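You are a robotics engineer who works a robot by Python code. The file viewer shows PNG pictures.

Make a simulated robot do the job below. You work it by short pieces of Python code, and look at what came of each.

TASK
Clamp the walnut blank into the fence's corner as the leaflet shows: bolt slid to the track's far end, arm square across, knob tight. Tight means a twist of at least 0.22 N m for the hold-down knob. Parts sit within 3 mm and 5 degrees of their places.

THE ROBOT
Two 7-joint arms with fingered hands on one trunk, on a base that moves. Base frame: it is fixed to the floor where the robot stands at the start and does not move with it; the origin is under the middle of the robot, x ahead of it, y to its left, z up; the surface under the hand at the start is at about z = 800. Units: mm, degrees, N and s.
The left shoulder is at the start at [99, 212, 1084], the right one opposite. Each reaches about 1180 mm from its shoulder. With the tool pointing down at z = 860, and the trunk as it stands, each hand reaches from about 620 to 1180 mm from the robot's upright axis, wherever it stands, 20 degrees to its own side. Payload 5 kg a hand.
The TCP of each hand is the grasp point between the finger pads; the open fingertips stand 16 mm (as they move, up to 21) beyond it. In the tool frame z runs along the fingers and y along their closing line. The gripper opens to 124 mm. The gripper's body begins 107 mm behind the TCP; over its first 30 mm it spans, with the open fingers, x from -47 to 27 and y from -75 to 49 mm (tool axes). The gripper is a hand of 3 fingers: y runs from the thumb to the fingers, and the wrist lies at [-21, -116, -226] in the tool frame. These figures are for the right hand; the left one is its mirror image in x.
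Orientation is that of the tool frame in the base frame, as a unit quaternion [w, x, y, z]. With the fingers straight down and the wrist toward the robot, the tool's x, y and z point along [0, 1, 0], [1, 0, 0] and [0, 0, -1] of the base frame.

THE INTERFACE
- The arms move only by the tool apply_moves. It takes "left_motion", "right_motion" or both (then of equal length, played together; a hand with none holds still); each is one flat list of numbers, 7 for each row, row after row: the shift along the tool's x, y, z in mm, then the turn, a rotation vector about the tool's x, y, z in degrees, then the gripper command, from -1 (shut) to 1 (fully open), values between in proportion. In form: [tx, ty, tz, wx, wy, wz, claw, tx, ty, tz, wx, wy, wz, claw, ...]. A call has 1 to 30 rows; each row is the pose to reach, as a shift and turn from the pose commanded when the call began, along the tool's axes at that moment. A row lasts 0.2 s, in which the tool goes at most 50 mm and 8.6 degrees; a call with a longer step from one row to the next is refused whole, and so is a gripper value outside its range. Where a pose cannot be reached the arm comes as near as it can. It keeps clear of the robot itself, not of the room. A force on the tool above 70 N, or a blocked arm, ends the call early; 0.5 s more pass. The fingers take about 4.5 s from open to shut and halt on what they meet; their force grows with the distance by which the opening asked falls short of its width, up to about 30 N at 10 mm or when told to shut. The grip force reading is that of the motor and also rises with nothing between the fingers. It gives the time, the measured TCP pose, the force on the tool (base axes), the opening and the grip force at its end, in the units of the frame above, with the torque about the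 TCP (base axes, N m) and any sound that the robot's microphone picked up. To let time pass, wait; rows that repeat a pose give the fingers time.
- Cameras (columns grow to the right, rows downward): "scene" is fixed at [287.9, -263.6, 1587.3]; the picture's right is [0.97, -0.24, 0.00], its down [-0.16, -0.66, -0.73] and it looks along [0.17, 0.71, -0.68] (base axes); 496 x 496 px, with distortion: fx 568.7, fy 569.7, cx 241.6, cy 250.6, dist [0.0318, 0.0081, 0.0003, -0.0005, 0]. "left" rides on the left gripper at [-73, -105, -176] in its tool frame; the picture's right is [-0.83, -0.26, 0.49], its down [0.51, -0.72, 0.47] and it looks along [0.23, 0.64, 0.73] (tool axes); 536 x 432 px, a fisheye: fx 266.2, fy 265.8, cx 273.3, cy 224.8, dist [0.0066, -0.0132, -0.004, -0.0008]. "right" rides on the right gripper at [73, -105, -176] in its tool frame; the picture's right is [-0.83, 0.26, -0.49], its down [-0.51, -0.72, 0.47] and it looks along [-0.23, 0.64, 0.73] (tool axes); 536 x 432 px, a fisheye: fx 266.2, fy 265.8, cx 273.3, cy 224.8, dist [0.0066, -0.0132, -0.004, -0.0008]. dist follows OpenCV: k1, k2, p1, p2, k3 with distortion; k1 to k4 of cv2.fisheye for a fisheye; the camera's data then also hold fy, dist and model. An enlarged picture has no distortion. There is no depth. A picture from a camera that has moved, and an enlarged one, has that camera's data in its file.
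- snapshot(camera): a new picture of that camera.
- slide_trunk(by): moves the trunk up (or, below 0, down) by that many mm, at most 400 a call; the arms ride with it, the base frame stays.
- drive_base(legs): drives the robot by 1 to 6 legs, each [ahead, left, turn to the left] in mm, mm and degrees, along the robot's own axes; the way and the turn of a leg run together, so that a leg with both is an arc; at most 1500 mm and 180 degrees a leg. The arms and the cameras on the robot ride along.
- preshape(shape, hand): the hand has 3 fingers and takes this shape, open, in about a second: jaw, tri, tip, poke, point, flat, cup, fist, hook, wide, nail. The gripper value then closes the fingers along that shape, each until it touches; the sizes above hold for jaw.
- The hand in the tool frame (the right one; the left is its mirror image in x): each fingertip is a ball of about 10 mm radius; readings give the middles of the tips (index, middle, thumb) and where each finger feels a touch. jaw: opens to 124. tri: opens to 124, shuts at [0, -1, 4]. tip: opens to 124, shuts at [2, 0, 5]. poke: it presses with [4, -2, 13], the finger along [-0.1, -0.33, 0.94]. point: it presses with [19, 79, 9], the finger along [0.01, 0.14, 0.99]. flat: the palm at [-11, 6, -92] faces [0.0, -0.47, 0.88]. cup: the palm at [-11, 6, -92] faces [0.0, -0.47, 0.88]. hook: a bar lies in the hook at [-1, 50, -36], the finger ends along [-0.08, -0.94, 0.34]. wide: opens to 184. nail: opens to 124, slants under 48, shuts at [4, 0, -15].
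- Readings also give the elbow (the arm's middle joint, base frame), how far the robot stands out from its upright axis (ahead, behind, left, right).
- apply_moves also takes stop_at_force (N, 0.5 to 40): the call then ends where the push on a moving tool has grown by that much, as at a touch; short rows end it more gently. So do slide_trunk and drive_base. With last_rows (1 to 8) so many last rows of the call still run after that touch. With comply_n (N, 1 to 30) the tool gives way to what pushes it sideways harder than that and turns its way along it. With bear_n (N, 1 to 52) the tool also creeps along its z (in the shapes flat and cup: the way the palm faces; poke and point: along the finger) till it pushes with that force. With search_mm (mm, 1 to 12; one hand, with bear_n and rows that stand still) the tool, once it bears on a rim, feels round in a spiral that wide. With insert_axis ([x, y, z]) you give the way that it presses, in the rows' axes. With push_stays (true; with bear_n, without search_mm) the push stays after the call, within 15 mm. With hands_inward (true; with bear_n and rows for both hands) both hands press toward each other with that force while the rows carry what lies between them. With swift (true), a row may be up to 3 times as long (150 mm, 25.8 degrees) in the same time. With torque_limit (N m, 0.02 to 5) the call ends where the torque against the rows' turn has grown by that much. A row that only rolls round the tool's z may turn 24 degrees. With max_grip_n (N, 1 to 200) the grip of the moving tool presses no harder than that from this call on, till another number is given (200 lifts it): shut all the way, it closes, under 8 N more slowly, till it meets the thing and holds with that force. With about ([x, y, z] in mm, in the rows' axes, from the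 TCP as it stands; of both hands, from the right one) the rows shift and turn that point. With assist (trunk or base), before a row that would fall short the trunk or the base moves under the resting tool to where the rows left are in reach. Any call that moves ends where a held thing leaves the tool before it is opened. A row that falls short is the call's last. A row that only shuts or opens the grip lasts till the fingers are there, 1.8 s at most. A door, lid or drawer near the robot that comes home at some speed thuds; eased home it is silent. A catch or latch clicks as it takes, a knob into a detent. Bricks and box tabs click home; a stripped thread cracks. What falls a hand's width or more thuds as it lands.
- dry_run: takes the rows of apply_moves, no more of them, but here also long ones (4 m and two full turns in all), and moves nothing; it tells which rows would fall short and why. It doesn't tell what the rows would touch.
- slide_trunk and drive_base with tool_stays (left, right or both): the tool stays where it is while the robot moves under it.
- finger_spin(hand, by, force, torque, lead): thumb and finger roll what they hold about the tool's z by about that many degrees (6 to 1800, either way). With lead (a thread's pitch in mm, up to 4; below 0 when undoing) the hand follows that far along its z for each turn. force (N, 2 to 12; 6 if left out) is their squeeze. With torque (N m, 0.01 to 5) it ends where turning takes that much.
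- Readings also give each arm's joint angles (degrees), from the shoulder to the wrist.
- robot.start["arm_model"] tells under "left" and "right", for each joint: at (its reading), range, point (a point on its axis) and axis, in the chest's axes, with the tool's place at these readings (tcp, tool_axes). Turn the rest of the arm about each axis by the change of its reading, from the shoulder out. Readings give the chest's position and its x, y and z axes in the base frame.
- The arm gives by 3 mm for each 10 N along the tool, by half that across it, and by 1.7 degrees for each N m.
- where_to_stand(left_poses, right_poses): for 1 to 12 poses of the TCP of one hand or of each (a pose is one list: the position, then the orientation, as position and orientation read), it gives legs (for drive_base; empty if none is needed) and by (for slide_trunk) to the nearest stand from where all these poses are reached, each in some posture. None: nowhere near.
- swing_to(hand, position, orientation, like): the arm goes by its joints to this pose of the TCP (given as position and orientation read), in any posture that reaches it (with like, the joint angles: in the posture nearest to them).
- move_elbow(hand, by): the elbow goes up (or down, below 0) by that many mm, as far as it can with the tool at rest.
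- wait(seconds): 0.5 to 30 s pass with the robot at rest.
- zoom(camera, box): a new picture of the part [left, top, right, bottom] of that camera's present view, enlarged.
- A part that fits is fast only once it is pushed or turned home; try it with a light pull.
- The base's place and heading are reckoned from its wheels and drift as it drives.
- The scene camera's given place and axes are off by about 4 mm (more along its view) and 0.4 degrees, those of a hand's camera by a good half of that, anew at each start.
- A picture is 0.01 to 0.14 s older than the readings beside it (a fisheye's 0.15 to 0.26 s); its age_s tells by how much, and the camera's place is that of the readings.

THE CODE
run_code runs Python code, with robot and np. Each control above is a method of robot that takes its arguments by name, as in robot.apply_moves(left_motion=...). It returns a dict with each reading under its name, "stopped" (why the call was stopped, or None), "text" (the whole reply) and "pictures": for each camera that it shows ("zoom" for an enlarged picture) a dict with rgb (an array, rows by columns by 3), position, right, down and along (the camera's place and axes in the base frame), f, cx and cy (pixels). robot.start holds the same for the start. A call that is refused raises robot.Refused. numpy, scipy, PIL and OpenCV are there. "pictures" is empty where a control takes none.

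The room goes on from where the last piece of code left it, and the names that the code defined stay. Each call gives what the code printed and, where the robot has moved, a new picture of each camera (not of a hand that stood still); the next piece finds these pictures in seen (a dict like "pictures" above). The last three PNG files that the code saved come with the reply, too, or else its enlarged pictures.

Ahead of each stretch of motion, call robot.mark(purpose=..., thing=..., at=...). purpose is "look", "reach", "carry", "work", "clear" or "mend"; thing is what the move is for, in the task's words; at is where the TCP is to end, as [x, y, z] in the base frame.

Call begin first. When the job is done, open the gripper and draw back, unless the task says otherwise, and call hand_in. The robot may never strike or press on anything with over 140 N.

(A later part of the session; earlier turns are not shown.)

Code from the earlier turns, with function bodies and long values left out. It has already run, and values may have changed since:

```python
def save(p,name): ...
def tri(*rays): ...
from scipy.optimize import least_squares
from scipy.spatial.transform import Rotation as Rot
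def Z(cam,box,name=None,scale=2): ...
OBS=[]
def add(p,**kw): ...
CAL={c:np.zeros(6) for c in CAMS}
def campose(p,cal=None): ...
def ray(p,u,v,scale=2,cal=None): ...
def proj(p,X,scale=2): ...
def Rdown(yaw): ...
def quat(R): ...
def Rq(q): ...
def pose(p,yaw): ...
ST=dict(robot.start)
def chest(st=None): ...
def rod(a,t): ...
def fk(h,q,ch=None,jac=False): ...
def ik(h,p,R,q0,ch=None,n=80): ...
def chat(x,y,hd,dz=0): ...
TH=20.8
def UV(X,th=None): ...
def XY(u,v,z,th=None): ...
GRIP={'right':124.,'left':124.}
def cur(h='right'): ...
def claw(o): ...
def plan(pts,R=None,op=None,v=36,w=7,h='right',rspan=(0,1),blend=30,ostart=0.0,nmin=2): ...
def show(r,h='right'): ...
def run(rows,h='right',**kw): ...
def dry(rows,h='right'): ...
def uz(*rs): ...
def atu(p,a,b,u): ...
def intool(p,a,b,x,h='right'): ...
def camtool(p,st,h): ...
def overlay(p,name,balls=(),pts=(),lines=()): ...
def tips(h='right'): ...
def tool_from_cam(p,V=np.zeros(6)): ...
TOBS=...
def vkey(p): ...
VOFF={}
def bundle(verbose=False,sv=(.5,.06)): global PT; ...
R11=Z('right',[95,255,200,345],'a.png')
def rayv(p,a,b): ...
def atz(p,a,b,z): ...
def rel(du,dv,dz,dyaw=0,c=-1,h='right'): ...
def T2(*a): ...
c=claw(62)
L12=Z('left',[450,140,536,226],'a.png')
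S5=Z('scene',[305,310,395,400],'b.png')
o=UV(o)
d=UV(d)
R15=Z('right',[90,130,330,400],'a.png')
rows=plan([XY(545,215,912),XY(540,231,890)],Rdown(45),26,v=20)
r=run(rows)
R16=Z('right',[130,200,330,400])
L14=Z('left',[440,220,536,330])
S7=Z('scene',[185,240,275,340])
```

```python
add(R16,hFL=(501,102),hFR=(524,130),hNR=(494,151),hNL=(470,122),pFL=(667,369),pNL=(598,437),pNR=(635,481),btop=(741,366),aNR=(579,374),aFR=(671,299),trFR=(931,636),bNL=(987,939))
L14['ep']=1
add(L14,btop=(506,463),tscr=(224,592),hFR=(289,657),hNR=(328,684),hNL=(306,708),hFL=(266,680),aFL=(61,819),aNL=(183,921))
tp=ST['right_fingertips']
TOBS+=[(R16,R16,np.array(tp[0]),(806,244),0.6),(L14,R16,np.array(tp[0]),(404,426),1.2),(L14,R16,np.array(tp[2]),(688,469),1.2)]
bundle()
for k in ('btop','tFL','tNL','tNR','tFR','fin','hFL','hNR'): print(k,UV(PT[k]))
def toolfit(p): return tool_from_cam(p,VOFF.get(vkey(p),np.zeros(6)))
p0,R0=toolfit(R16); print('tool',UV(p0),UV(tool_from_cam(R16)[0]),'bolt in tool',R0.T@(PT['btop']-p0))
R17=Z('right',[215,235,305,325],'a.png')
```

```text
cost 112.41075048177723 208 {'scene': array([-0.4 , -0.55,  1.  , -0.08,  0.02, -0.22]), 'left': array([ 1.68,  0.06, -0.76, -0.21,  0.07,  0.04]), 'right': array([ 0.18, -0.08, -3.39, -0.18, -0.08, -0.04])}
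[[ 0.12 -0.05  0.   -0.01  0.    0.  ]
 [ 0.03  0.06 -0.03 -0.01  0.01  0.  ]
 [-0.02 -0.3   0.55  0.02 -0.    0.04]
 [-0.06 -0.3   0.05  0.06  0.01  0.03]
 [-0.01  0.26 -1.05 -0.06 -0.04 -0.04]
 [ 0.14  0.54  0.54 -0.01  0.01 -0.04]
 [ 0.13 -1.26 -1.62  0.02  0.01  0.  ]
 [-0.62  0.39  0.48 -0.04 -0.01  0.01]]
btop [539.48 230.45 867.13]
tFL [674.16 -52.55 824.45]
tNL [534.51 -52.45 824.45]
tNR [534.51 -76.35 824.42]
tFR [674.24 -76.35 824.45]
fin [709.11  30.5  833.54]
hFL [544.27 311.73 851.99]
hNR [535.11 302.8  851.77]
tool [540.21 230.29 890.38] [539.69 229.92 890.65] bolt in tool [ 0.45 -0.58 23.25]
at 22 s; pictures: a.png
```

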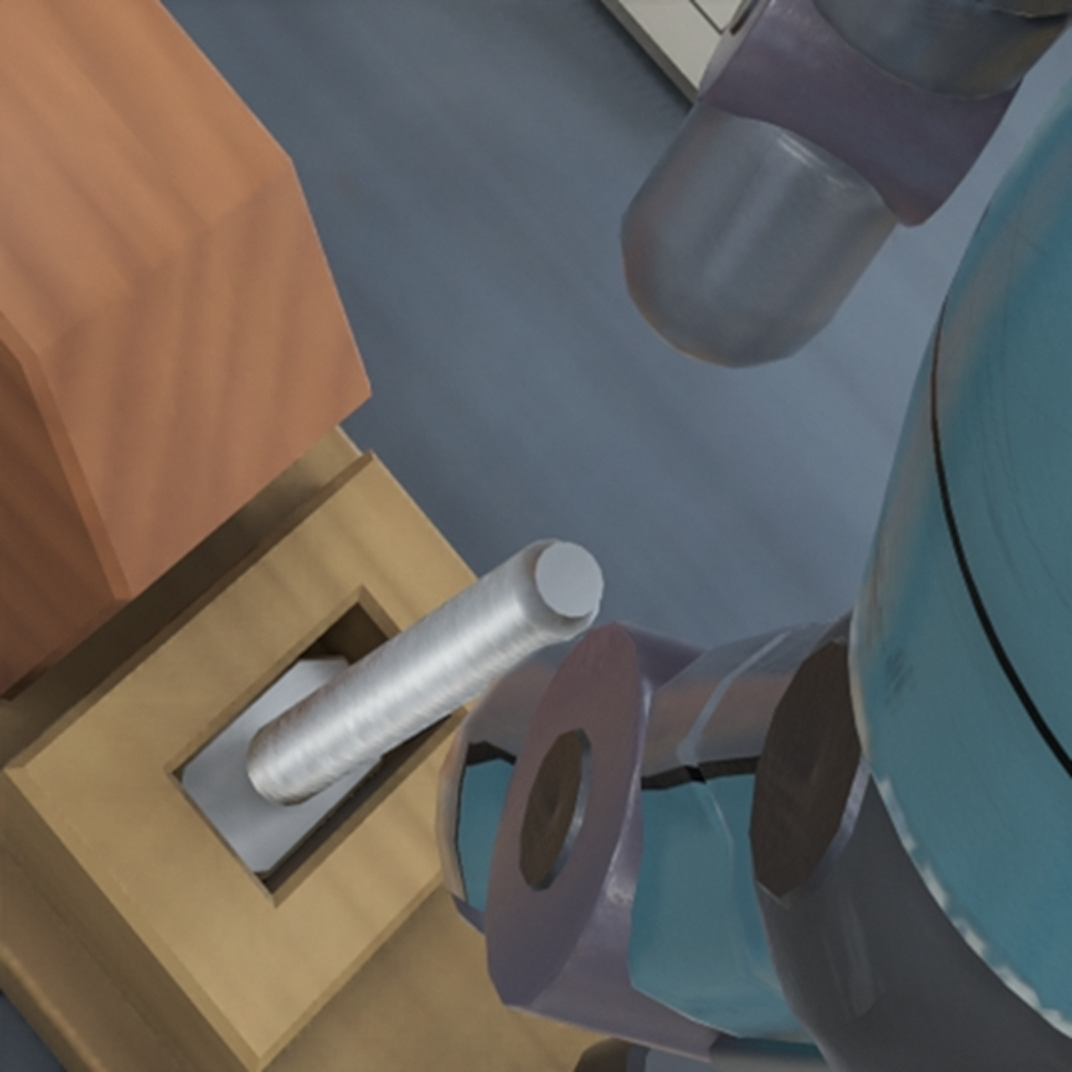

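```python
c=claw(20)
rows=[[-0.5*f,0,45*f,0,0,0,c] for f in (0.15,0.42,0.7,0.9,1)]
r=run(rows)
R18=Z('right',[215,235,305,325]); overlay(R18,'a.png',tips()); L15=Z('left',[460,245,530,315]); overlay(L15,'b.png',tips())
p0,R0=tool_from_cam(R18); print(UV(p0),R0.T@(PT['btop']-p0))
```

```text
t 23.6 stopped: None | pos [421.  407.7 846.5] uv [538.34 231.63 846.5 ] yaw 44.97 tilt uv [-0.08 -0.08]
  F(uv) [ 1.09  0.33 -0.9 ] T(uv) [ 0.01  0.01 -0.01] open 18.8 grip 0.1 tips [[2.7, 18.1, 5.2], [-12.6, -4.1, -57.0], [-0.3, -21.9, 4.2]]
   right_joint angles: [127.8, -11.5, -92.4, 110.8, 53.9, -80.1, 81.7] | right joints allow a turn about the tool's z of: [50.0, -140.0] | robot x, y, heading: [-0.9, 0.6, -0.2] | chest position: [82.3, -0.1, 1097.1]
[539.49 231.12 846.06] [ -0.63  -0.33 -21.07]
at 24 s; pictures: scene, right, a.png, b.png
```

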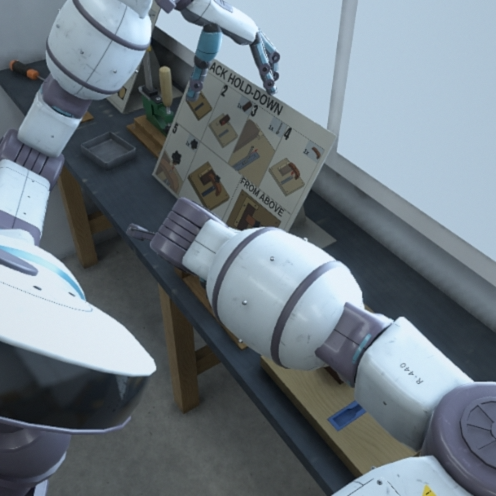

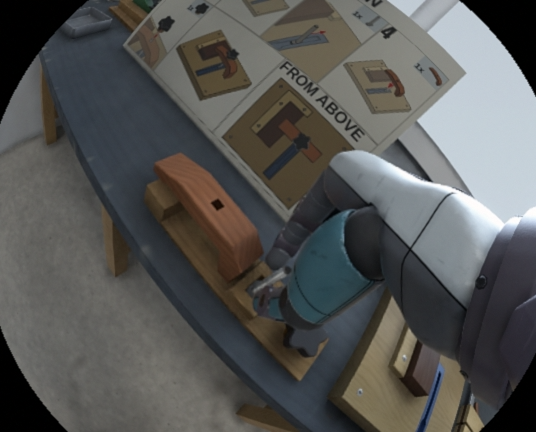

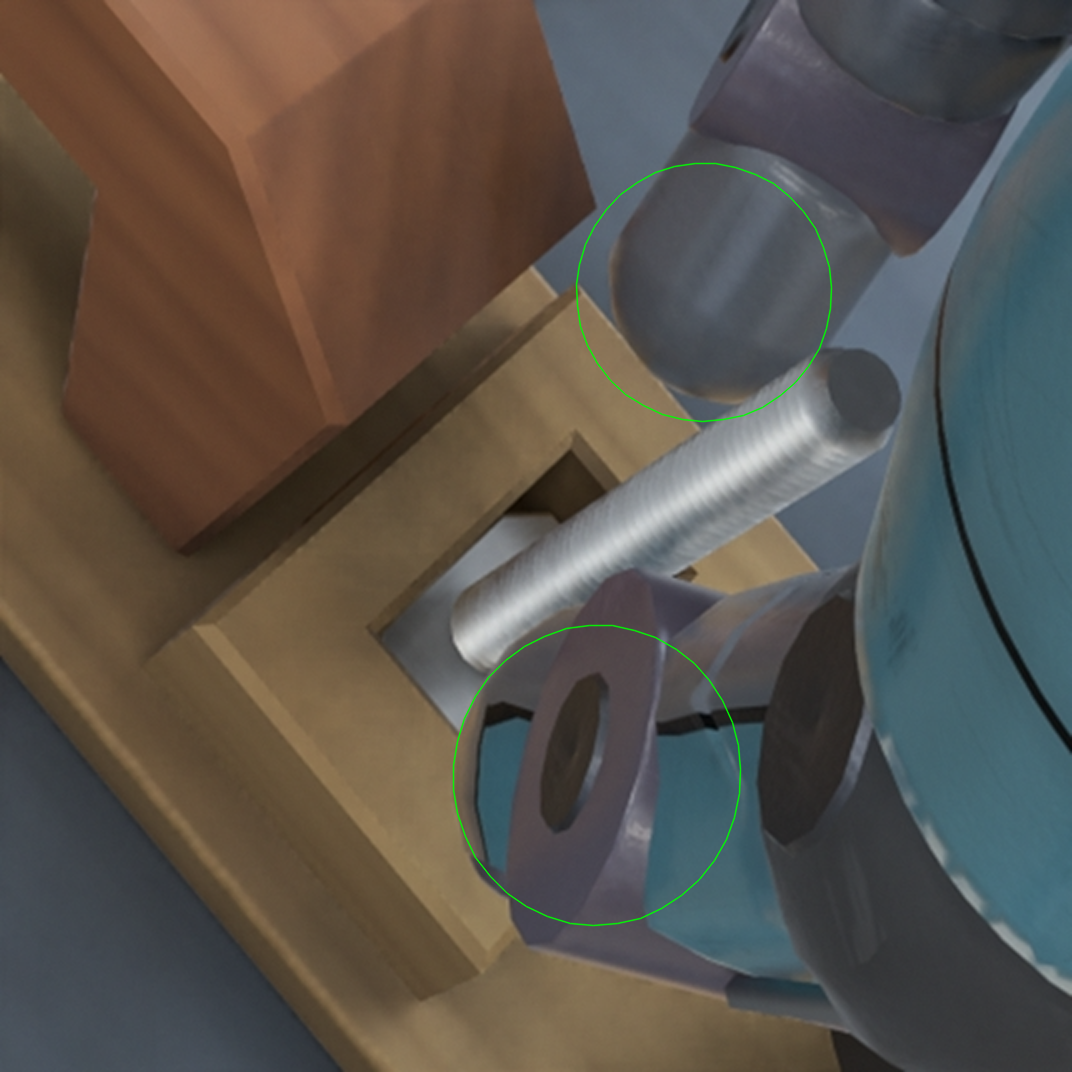

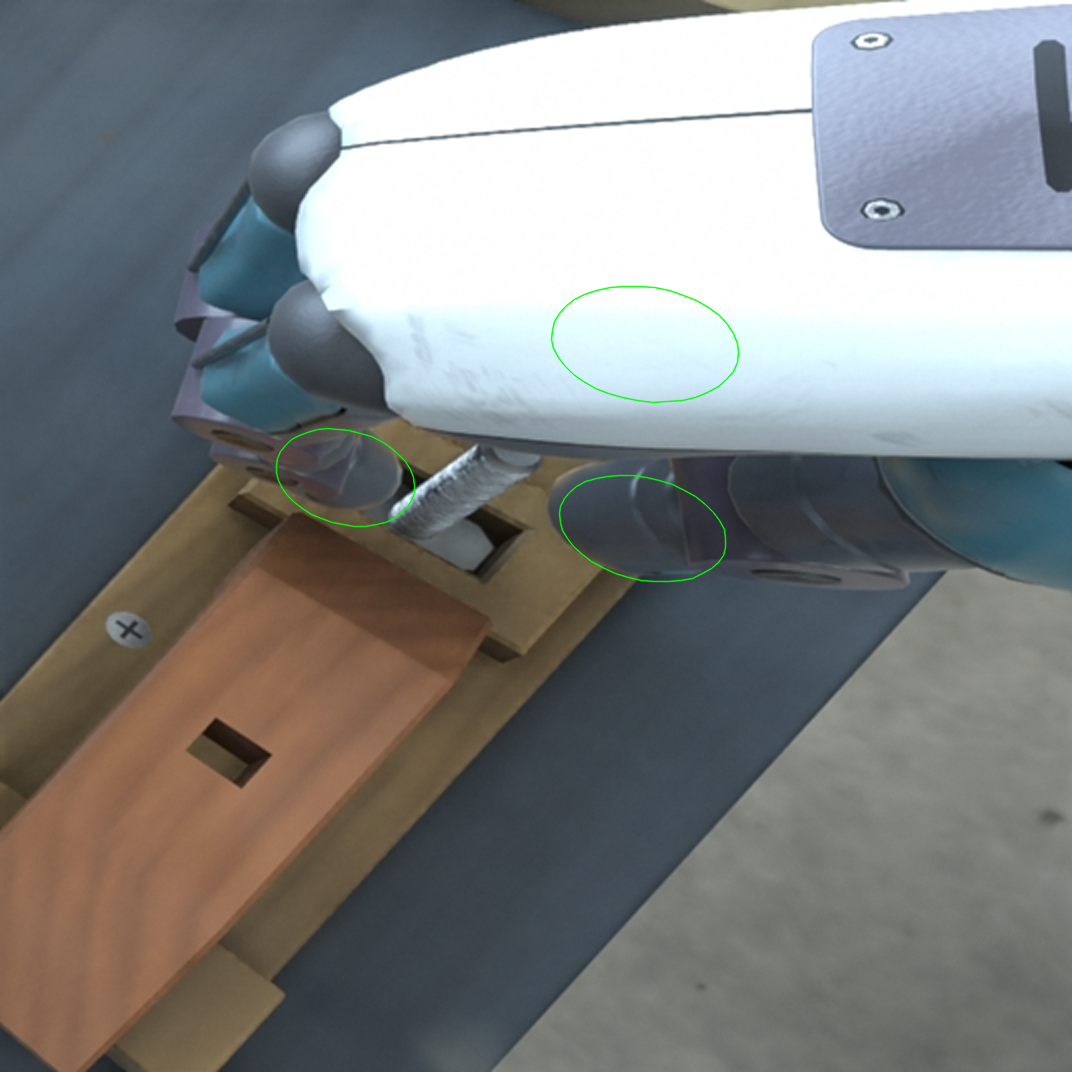

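```python
r=run([[0,0,0,0,0,0,-1]],max_grip_n=12)
R19=Z('right',[215,235,305,325],'a.png'); L16=Z('left',[460,245,530,315],'b.png')
```

```text
t 25.1 stopped: None | pos [420.9 407.6 846.1] uv [538.21 231.57 846.1 ] yaw 44.97 tilt uv [-0.08 -0.08]
  F(uv) [-0.27  0.42 -0.1 ] T(uv) [ 0.01 -0.01 -0.01] open 0.1 grip 12.2 tips [[3.2, 10.7, 5.8], [-13.2, -5.2, -64.0], [0.1, -10.2, 3.2]]
   right_mean force: [-0.12, 0.14, 0.31] | right_touch: [[0.2, 4.8, 4.8], -, [-1.2, -1.8, 4.8]] | right_joint angles: [127.7, -11.5, -92.4, 110.8, 53.9, -80.0, 81.7] | right joints allow a turn about the tool's z of: [50.0, -140.0] | robot x, y, heading: [-0.9, 0.6, -0.2] | chest position: [82.3, -0.2, 1097.1]
at 25 s; pictures: scene, right, a.png, b.png
```

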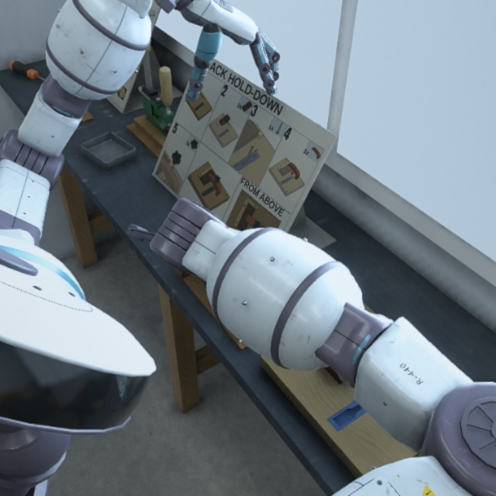

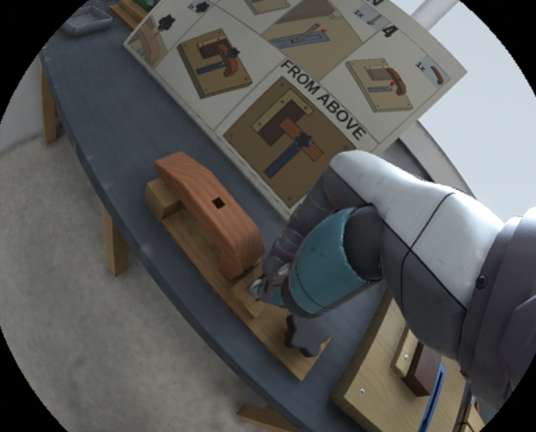

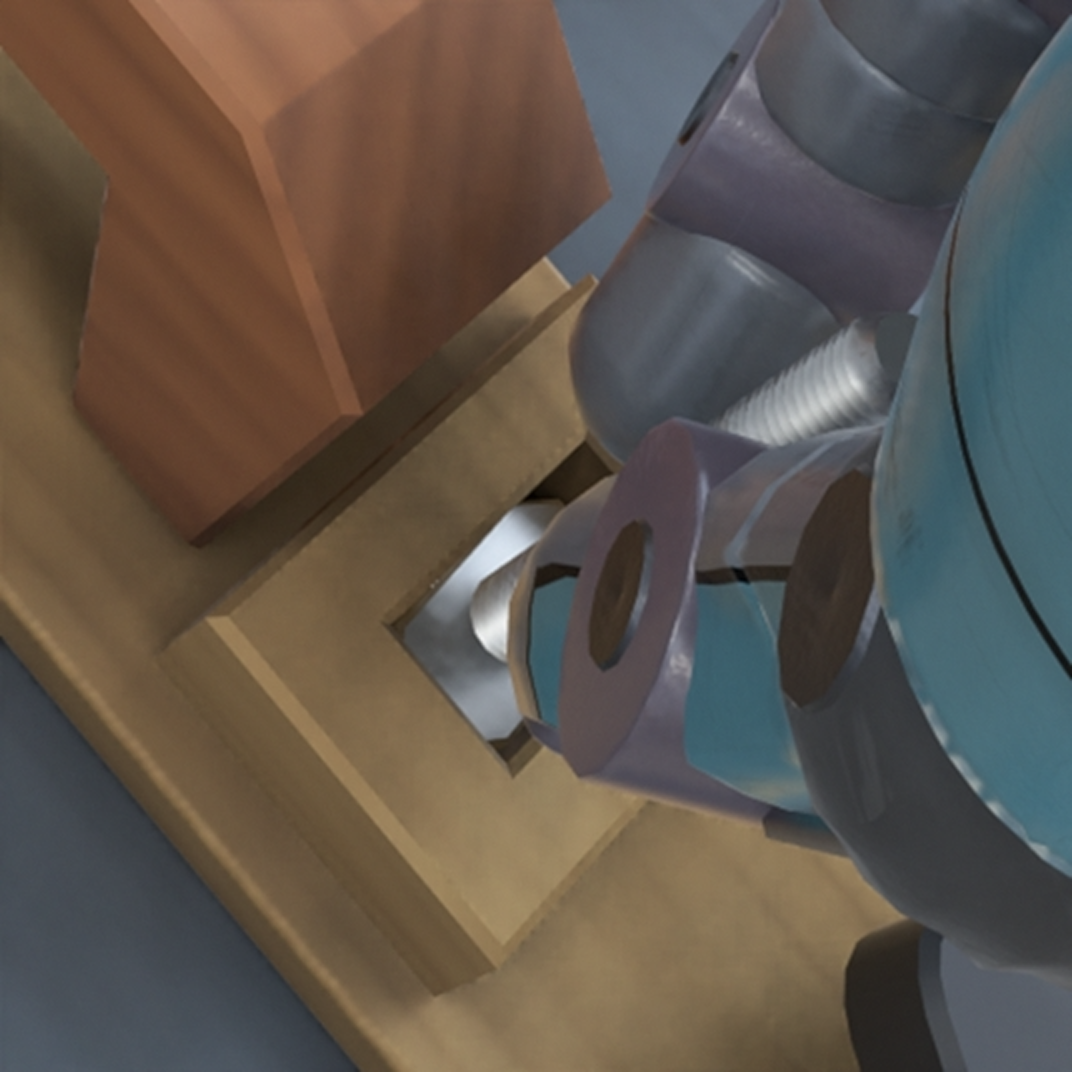

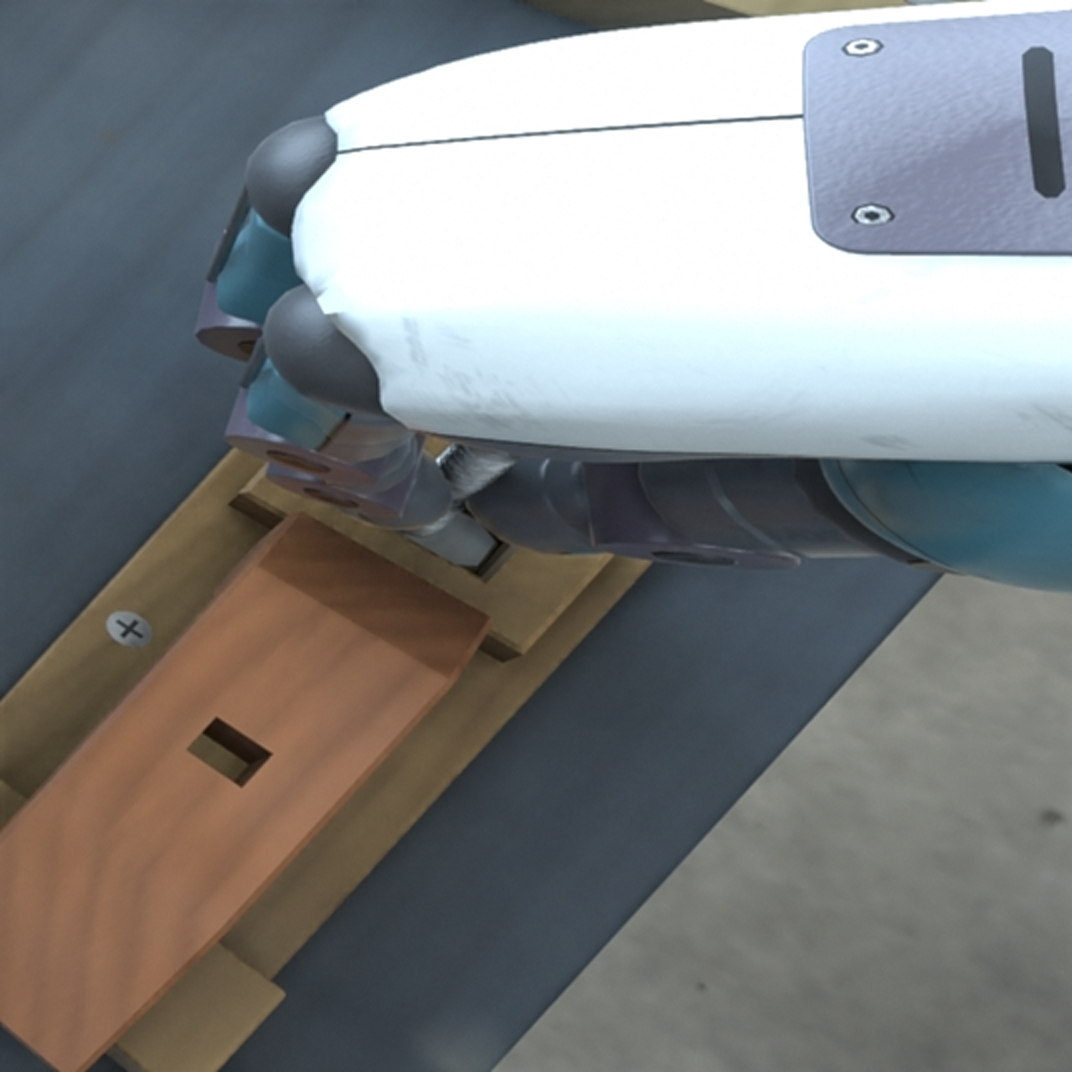

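```python
robot.mark(purpose='carry',thing='bolt',at=[float(x) for x in XY(555,-64,857)])
p0,R0=cur(); u0=UV(p0)
rows=plan([XY(u0[0]+1,u0[1],896),XY(555,-64,892),XY(555,-64,872)],None,v=26,blend=22)
for row in rows: row[6]=-1
print(len(rows)); dry(rows)
r=run(rows)
R20=Z('right',[205,225,315,335],'a.png'); L17=Z('left',[476,130,536,200],'b.png'); S8=Z('scene',[305,370,385,450],'c.png')
```

```text
18
every row is in reach
right fingertips at the last pose, as now bent (base frame): [[550.0, 146.0, 866.0], [550.0, 124.0, 937.0], [537.0, 129.0, 869.0]]
t 29.2 stopped: None | pos [543.8 136.3 872.4] uv [556.76 -65.69 872.4 ] yaw 44.97 tilt uv [-0.08 -0.08]
  F(uv) [-0.37  0.14 -0.9 ] T(uv) [0.01 0.01 0.03] open 0.2 grip 11.9 tips [[3.2, 10.7, 5.8], [-12.4, -3.1, -70.2], [0.3, -11.4, 3.7]]
   right_touch: [[0.1, 4.9, 5.0], -, [-1.2, -1.6, 3.9]] | right_joint angles: [127.4, 27.2, -89.3, 130.1, 59.2, -71.7, 63.4] | right joints allow a turn about the tool's z of: [110.0, -230.0] | robot x, y, heading: [-0.9, 0.6, -0.2] | chest position: [82.1, -0.3, 1097.6]
at 29 s; pictures: scene, right, a.png, b.png, c.png
```

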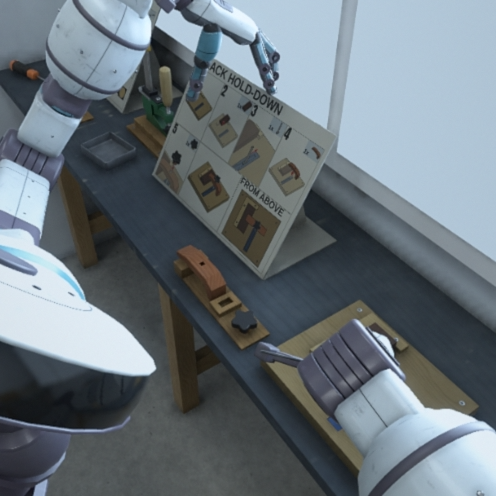

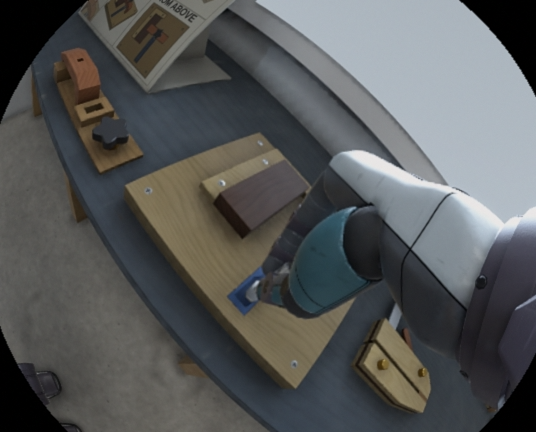

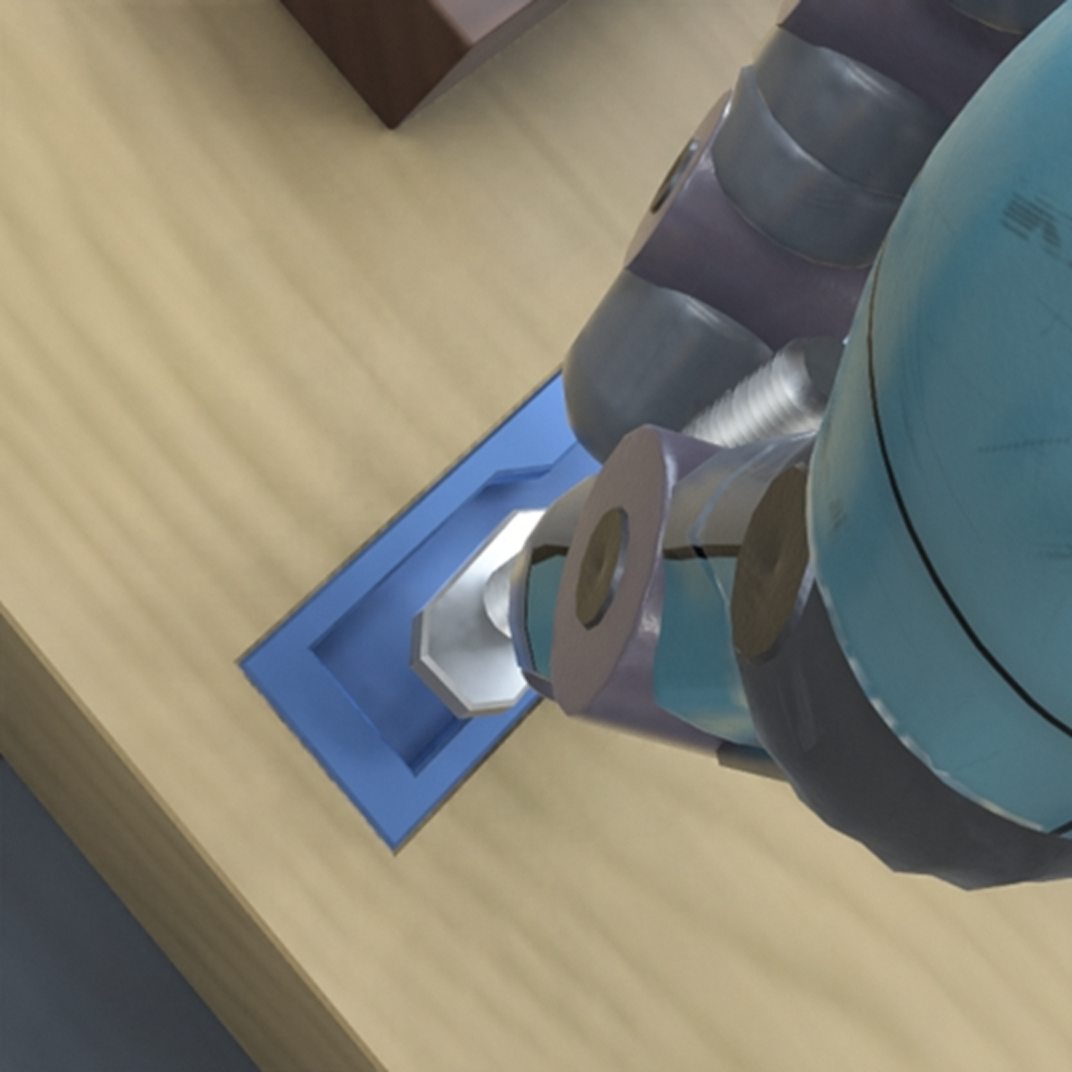

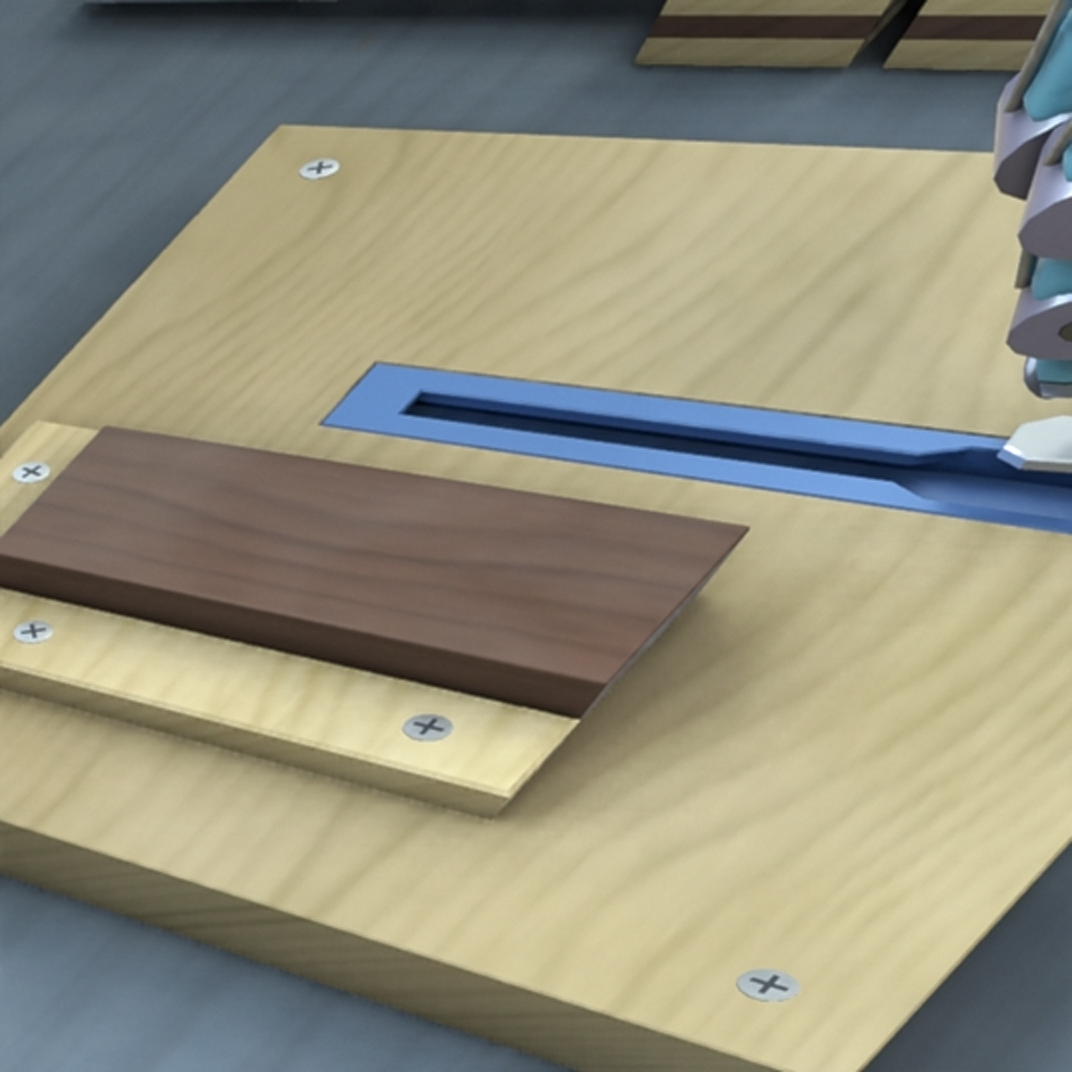

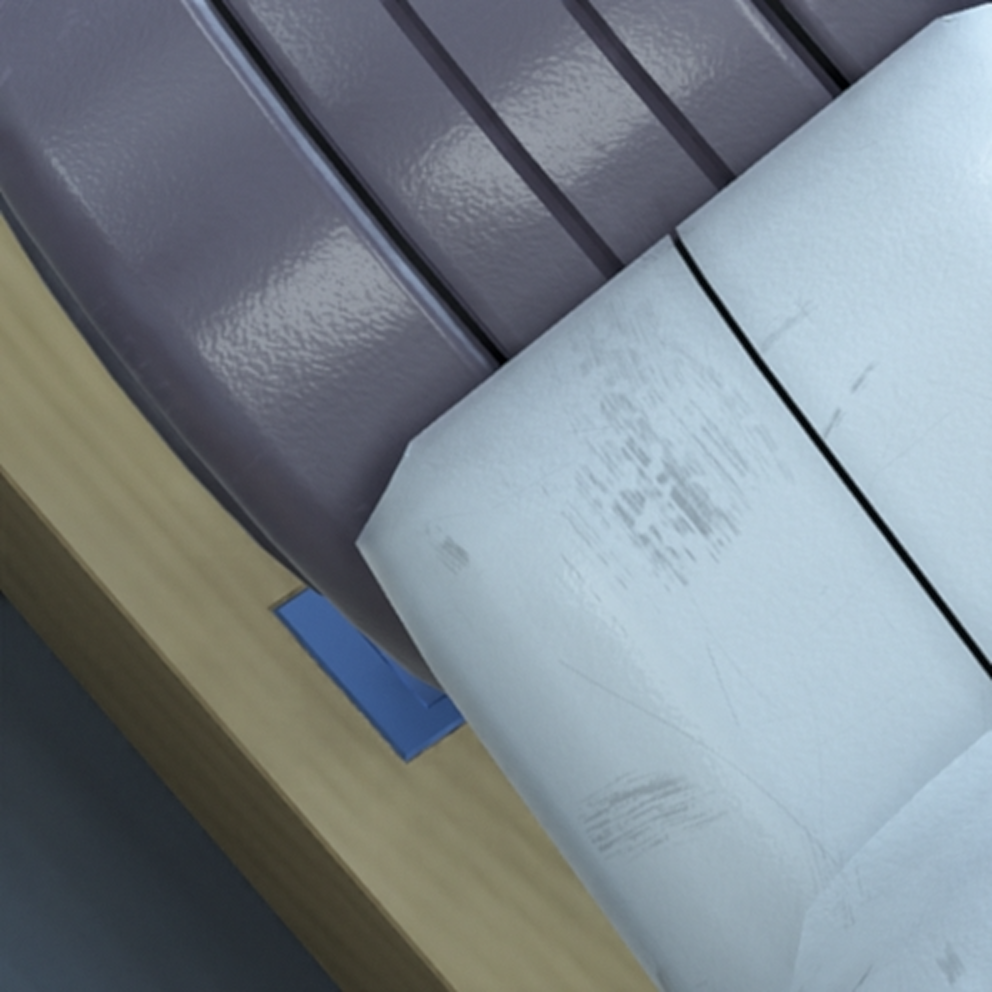

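```python
L18=Z('left',[520,125,536,195],'a.png'); R21=Z('right',[222,255,292,325],'b.png'); R22=Z('right',[110,130,350,400],'c.png')
```

```text
at 29 s; pictures: a.png, b.png, c.png
```

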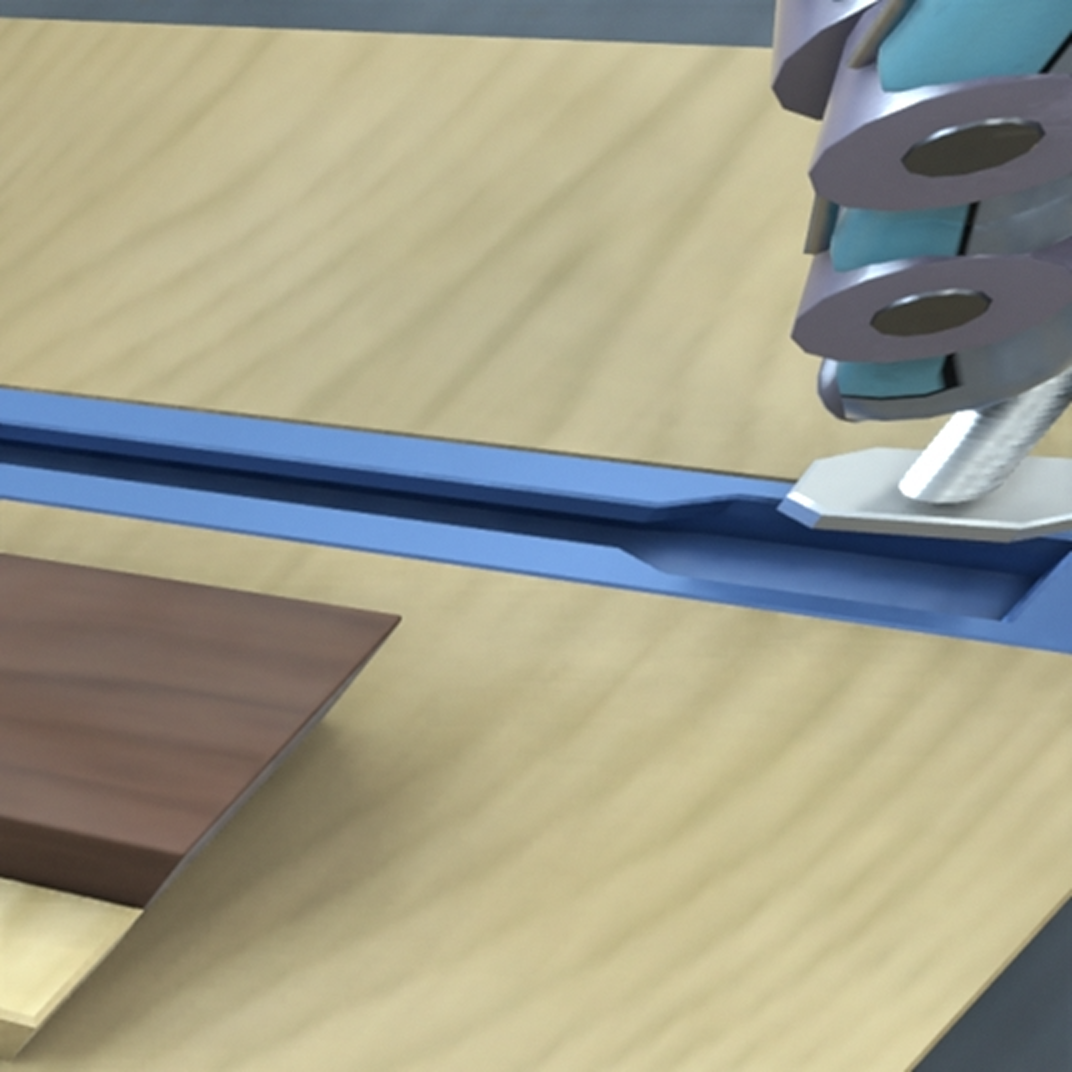

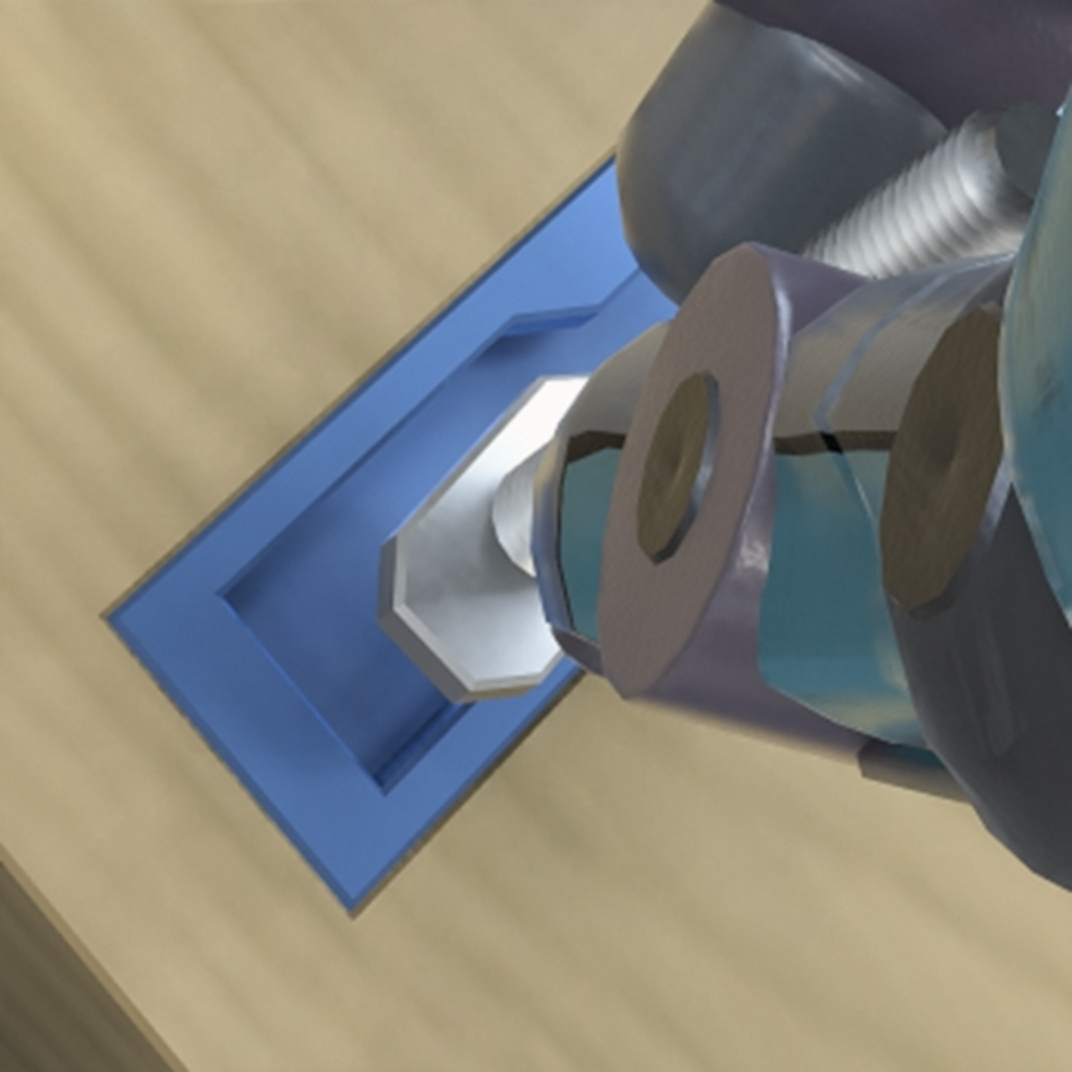

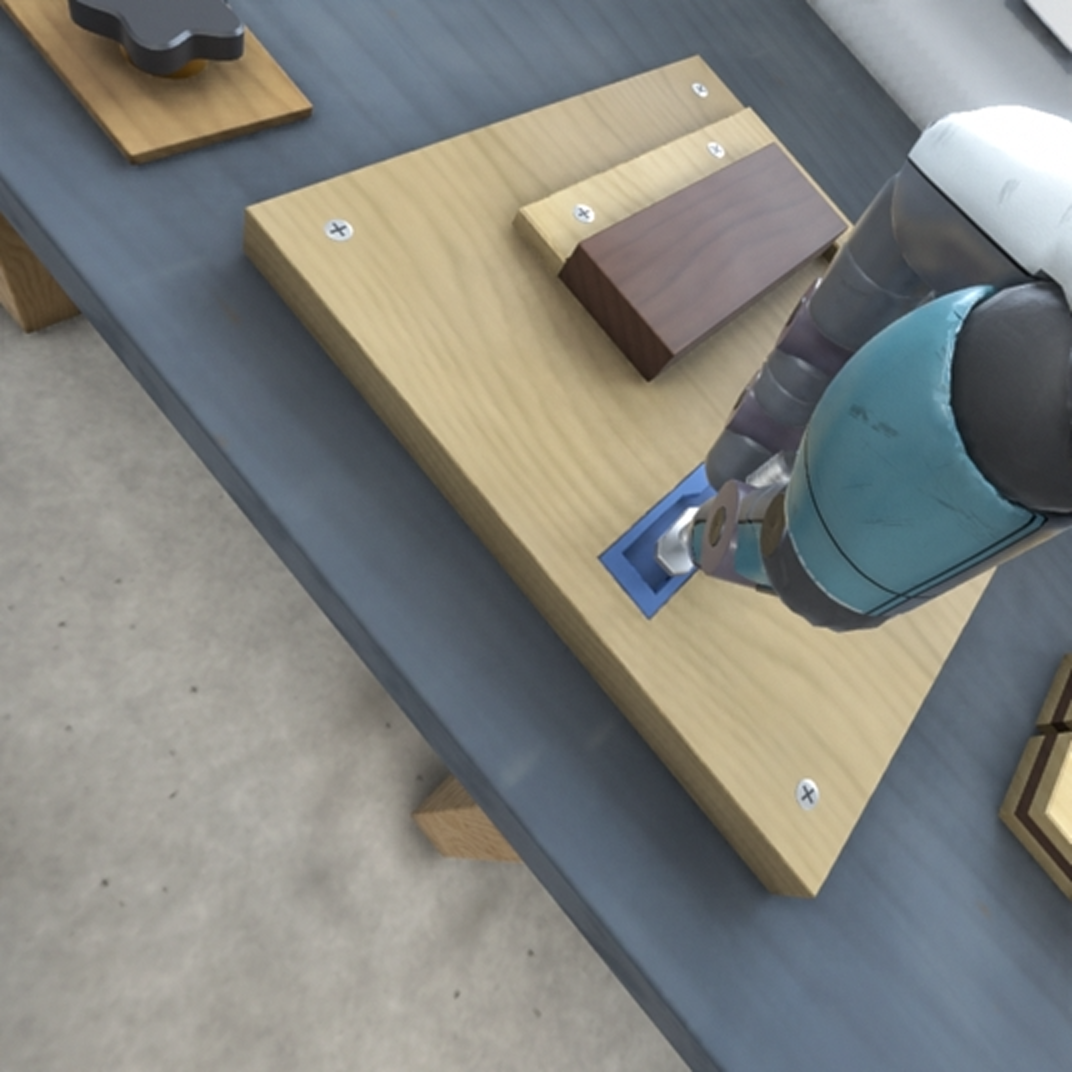

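```python
def reg(obs,sv=(.8,.1)):
    p=obs[0][0]
    def res(V):
        cl={p['cam']:CAL[p['cam']]+V}
        return np.r_[np.concatenate([np.cross(PT[k]-ray(q,*uv,cal=cl)[0],ray(q,*uv,cal=cl)[1])/0.25 for q,k,uv in obs]),V/([sv[0]]*3+[sv[1]]*3)]
    s=least_squares(res,np.zeros(6)); VOFF[vkey(p)]=s.x; print('reg',p['cam'],s.x,'res',np.linalg.norm(s.fun[:-6].reshape(-1,3),axis=1)*0.25)
def O(p,**kw): return [(p,k,np.array(v,float)) for k,v in kw.items()]
L17['ep']=L18['ep']=2
o1=O(R22,scrNL=(339,230),scrFL=(700,90),f1=(715,150),f2=(584,214),scrNR=(807,794))+O(R21,tNL=(104,616),tNR=(353,914))
o2=O(L17,scrFR=(319,168),scrNL=(768,985),f1=(33,631),f2=(427,726),f3=(31,471),tFL=(320,425),tFR=(377,362))
reg(o1);reg(o2); OBS+=o1+o2
p0,R0=toolfit(R21); print('tool',UV(p0))
def bres(x):
    c=XY(*x[:3]); Rb=Rot.from_euler('z',TH,degrees=True).as_matrix()@Rot.from_rotvec(np.radians(x[3:6])).as_matrix(); a,b,cc,d=x[6:]
    M={'A':(-cc,b,0),'B':(cc,b,0),'C':(-a,d,0),'D':(-a,-d,0),'E':(-cc,-b,0),'F':(a,d,0),'G':(a,-d,0),'H':(cc,-b,0),'O':(0,0,0.3),'T':(0,0,58)}
    ob=[(R21,'A',394,540,.2),(R21,'B',541,378,.2),(R21,'C',394,608,.2),(R21,'D',470,692,.2),(R21,'E',541,684,.2),(R21,'T',1045,152,.8),(L18,'B',820,515,.3),(L18,'A',1020,527,.3),(L18,'F',787,495,.3),(L18,'G',815,461,.3),(L18,'H',875,447,.3),(L18,'O',948,487,.4)]
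    r=[]
    for p,k,u,v,s in ob:
        o,dd=rayv(p,u,v); r+=list(np.cross(c+Rb@np.array(M[k])-o,dd)/s)
    o,dd=rayv(L18,1012,415); n=np.cross(dd,Rb[:,2]); r.append((c-o)@n/np.linalg.norm(n)/0.4)
    r+=list(np.cross(p0+R0@np.array([-0.5,1.6,4.5])-c,Rb[:,2])/0.8)
    return r
s=least_squares(bres,[555,-64,836,0,0,0,12,6.5,8,3.5]); print(s.x,s.cost)
```

```text
reg right [-0.02 -0.99  0.24  0.11  0.02 -0.06] res [0.33 0.16 0.43 0.19 0.05 0.28 0.35]
reg left [ 0.31 -0.03  0.03 -0.04 -0.02 -0.04] res [0.12 0.06 0.09 0.29 0.28 0.4  0.22]
tool [556.27 -65.08 871.95]
[555.63 -66.49 835.8   -2.     3.95   3.01  11.93   6.46   8.12   3.48] 3.9659340597654453
at 29 s; pictures: none, as the robot has not moved
```

```python
hc=XY(*s.x[:3]); ab=R0.T@(hc-p0); print(ab)
rv=R0.T@XY(*(-s.x[3:6])); 
def brow(f,dz): return list(R0.T@XY(0.3*f,2.1*f,dz))+list(rv*f)+[-1]
rows=[brow(.4,-1),brow(.8,-2.5),brow(1,-4.5)]+[brow(1,-z) for z in (7,9.5,12,13.5,14.5)]
r=run(rows,about=[float(a) for a in ab],stop_at_force=3)
L19=Z('left',[520,125,536,195],'a.png'); R23=Z('right',[222,255,292,325],'b.png'); R24=Z('right',[110,130,350,400],'c.png')
```

```text
[-1.   -1.11 36.15]
t 31.1 stopped: None | pos [542.6 137.3 857.3] uv [555.99 -64.33 857.3 ] yaw 42.15 tilt uv [3.96 1.72]
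  F(uv) [-0.13 -0.06 -1.  ] T(uv) [-0.   -0.03  0.  ] open 0.2 grip 11.7 tips [[3.2, 10.7, 5.8], [-12.4, -3.1, -70.2], [0.3, -11.4, 3.7]]
   right_touch: [[-0.5, 4.7, 4.6], -, [-0.7, -2.2, 3.2]] | right_joint angles: [124.6, 27.9, -90.3, 132.9, 50.3, -72.6, 69.0] | right joints allow a turn about the tool's z of: [100.0, -230.0] | robot x, y, heading: [-0.9, 0.6, -0.2] | chest position: [82.2, -0.3, 1097.6]
at 31 s; pictures: scene, right, a.png, b.png, c.png
```

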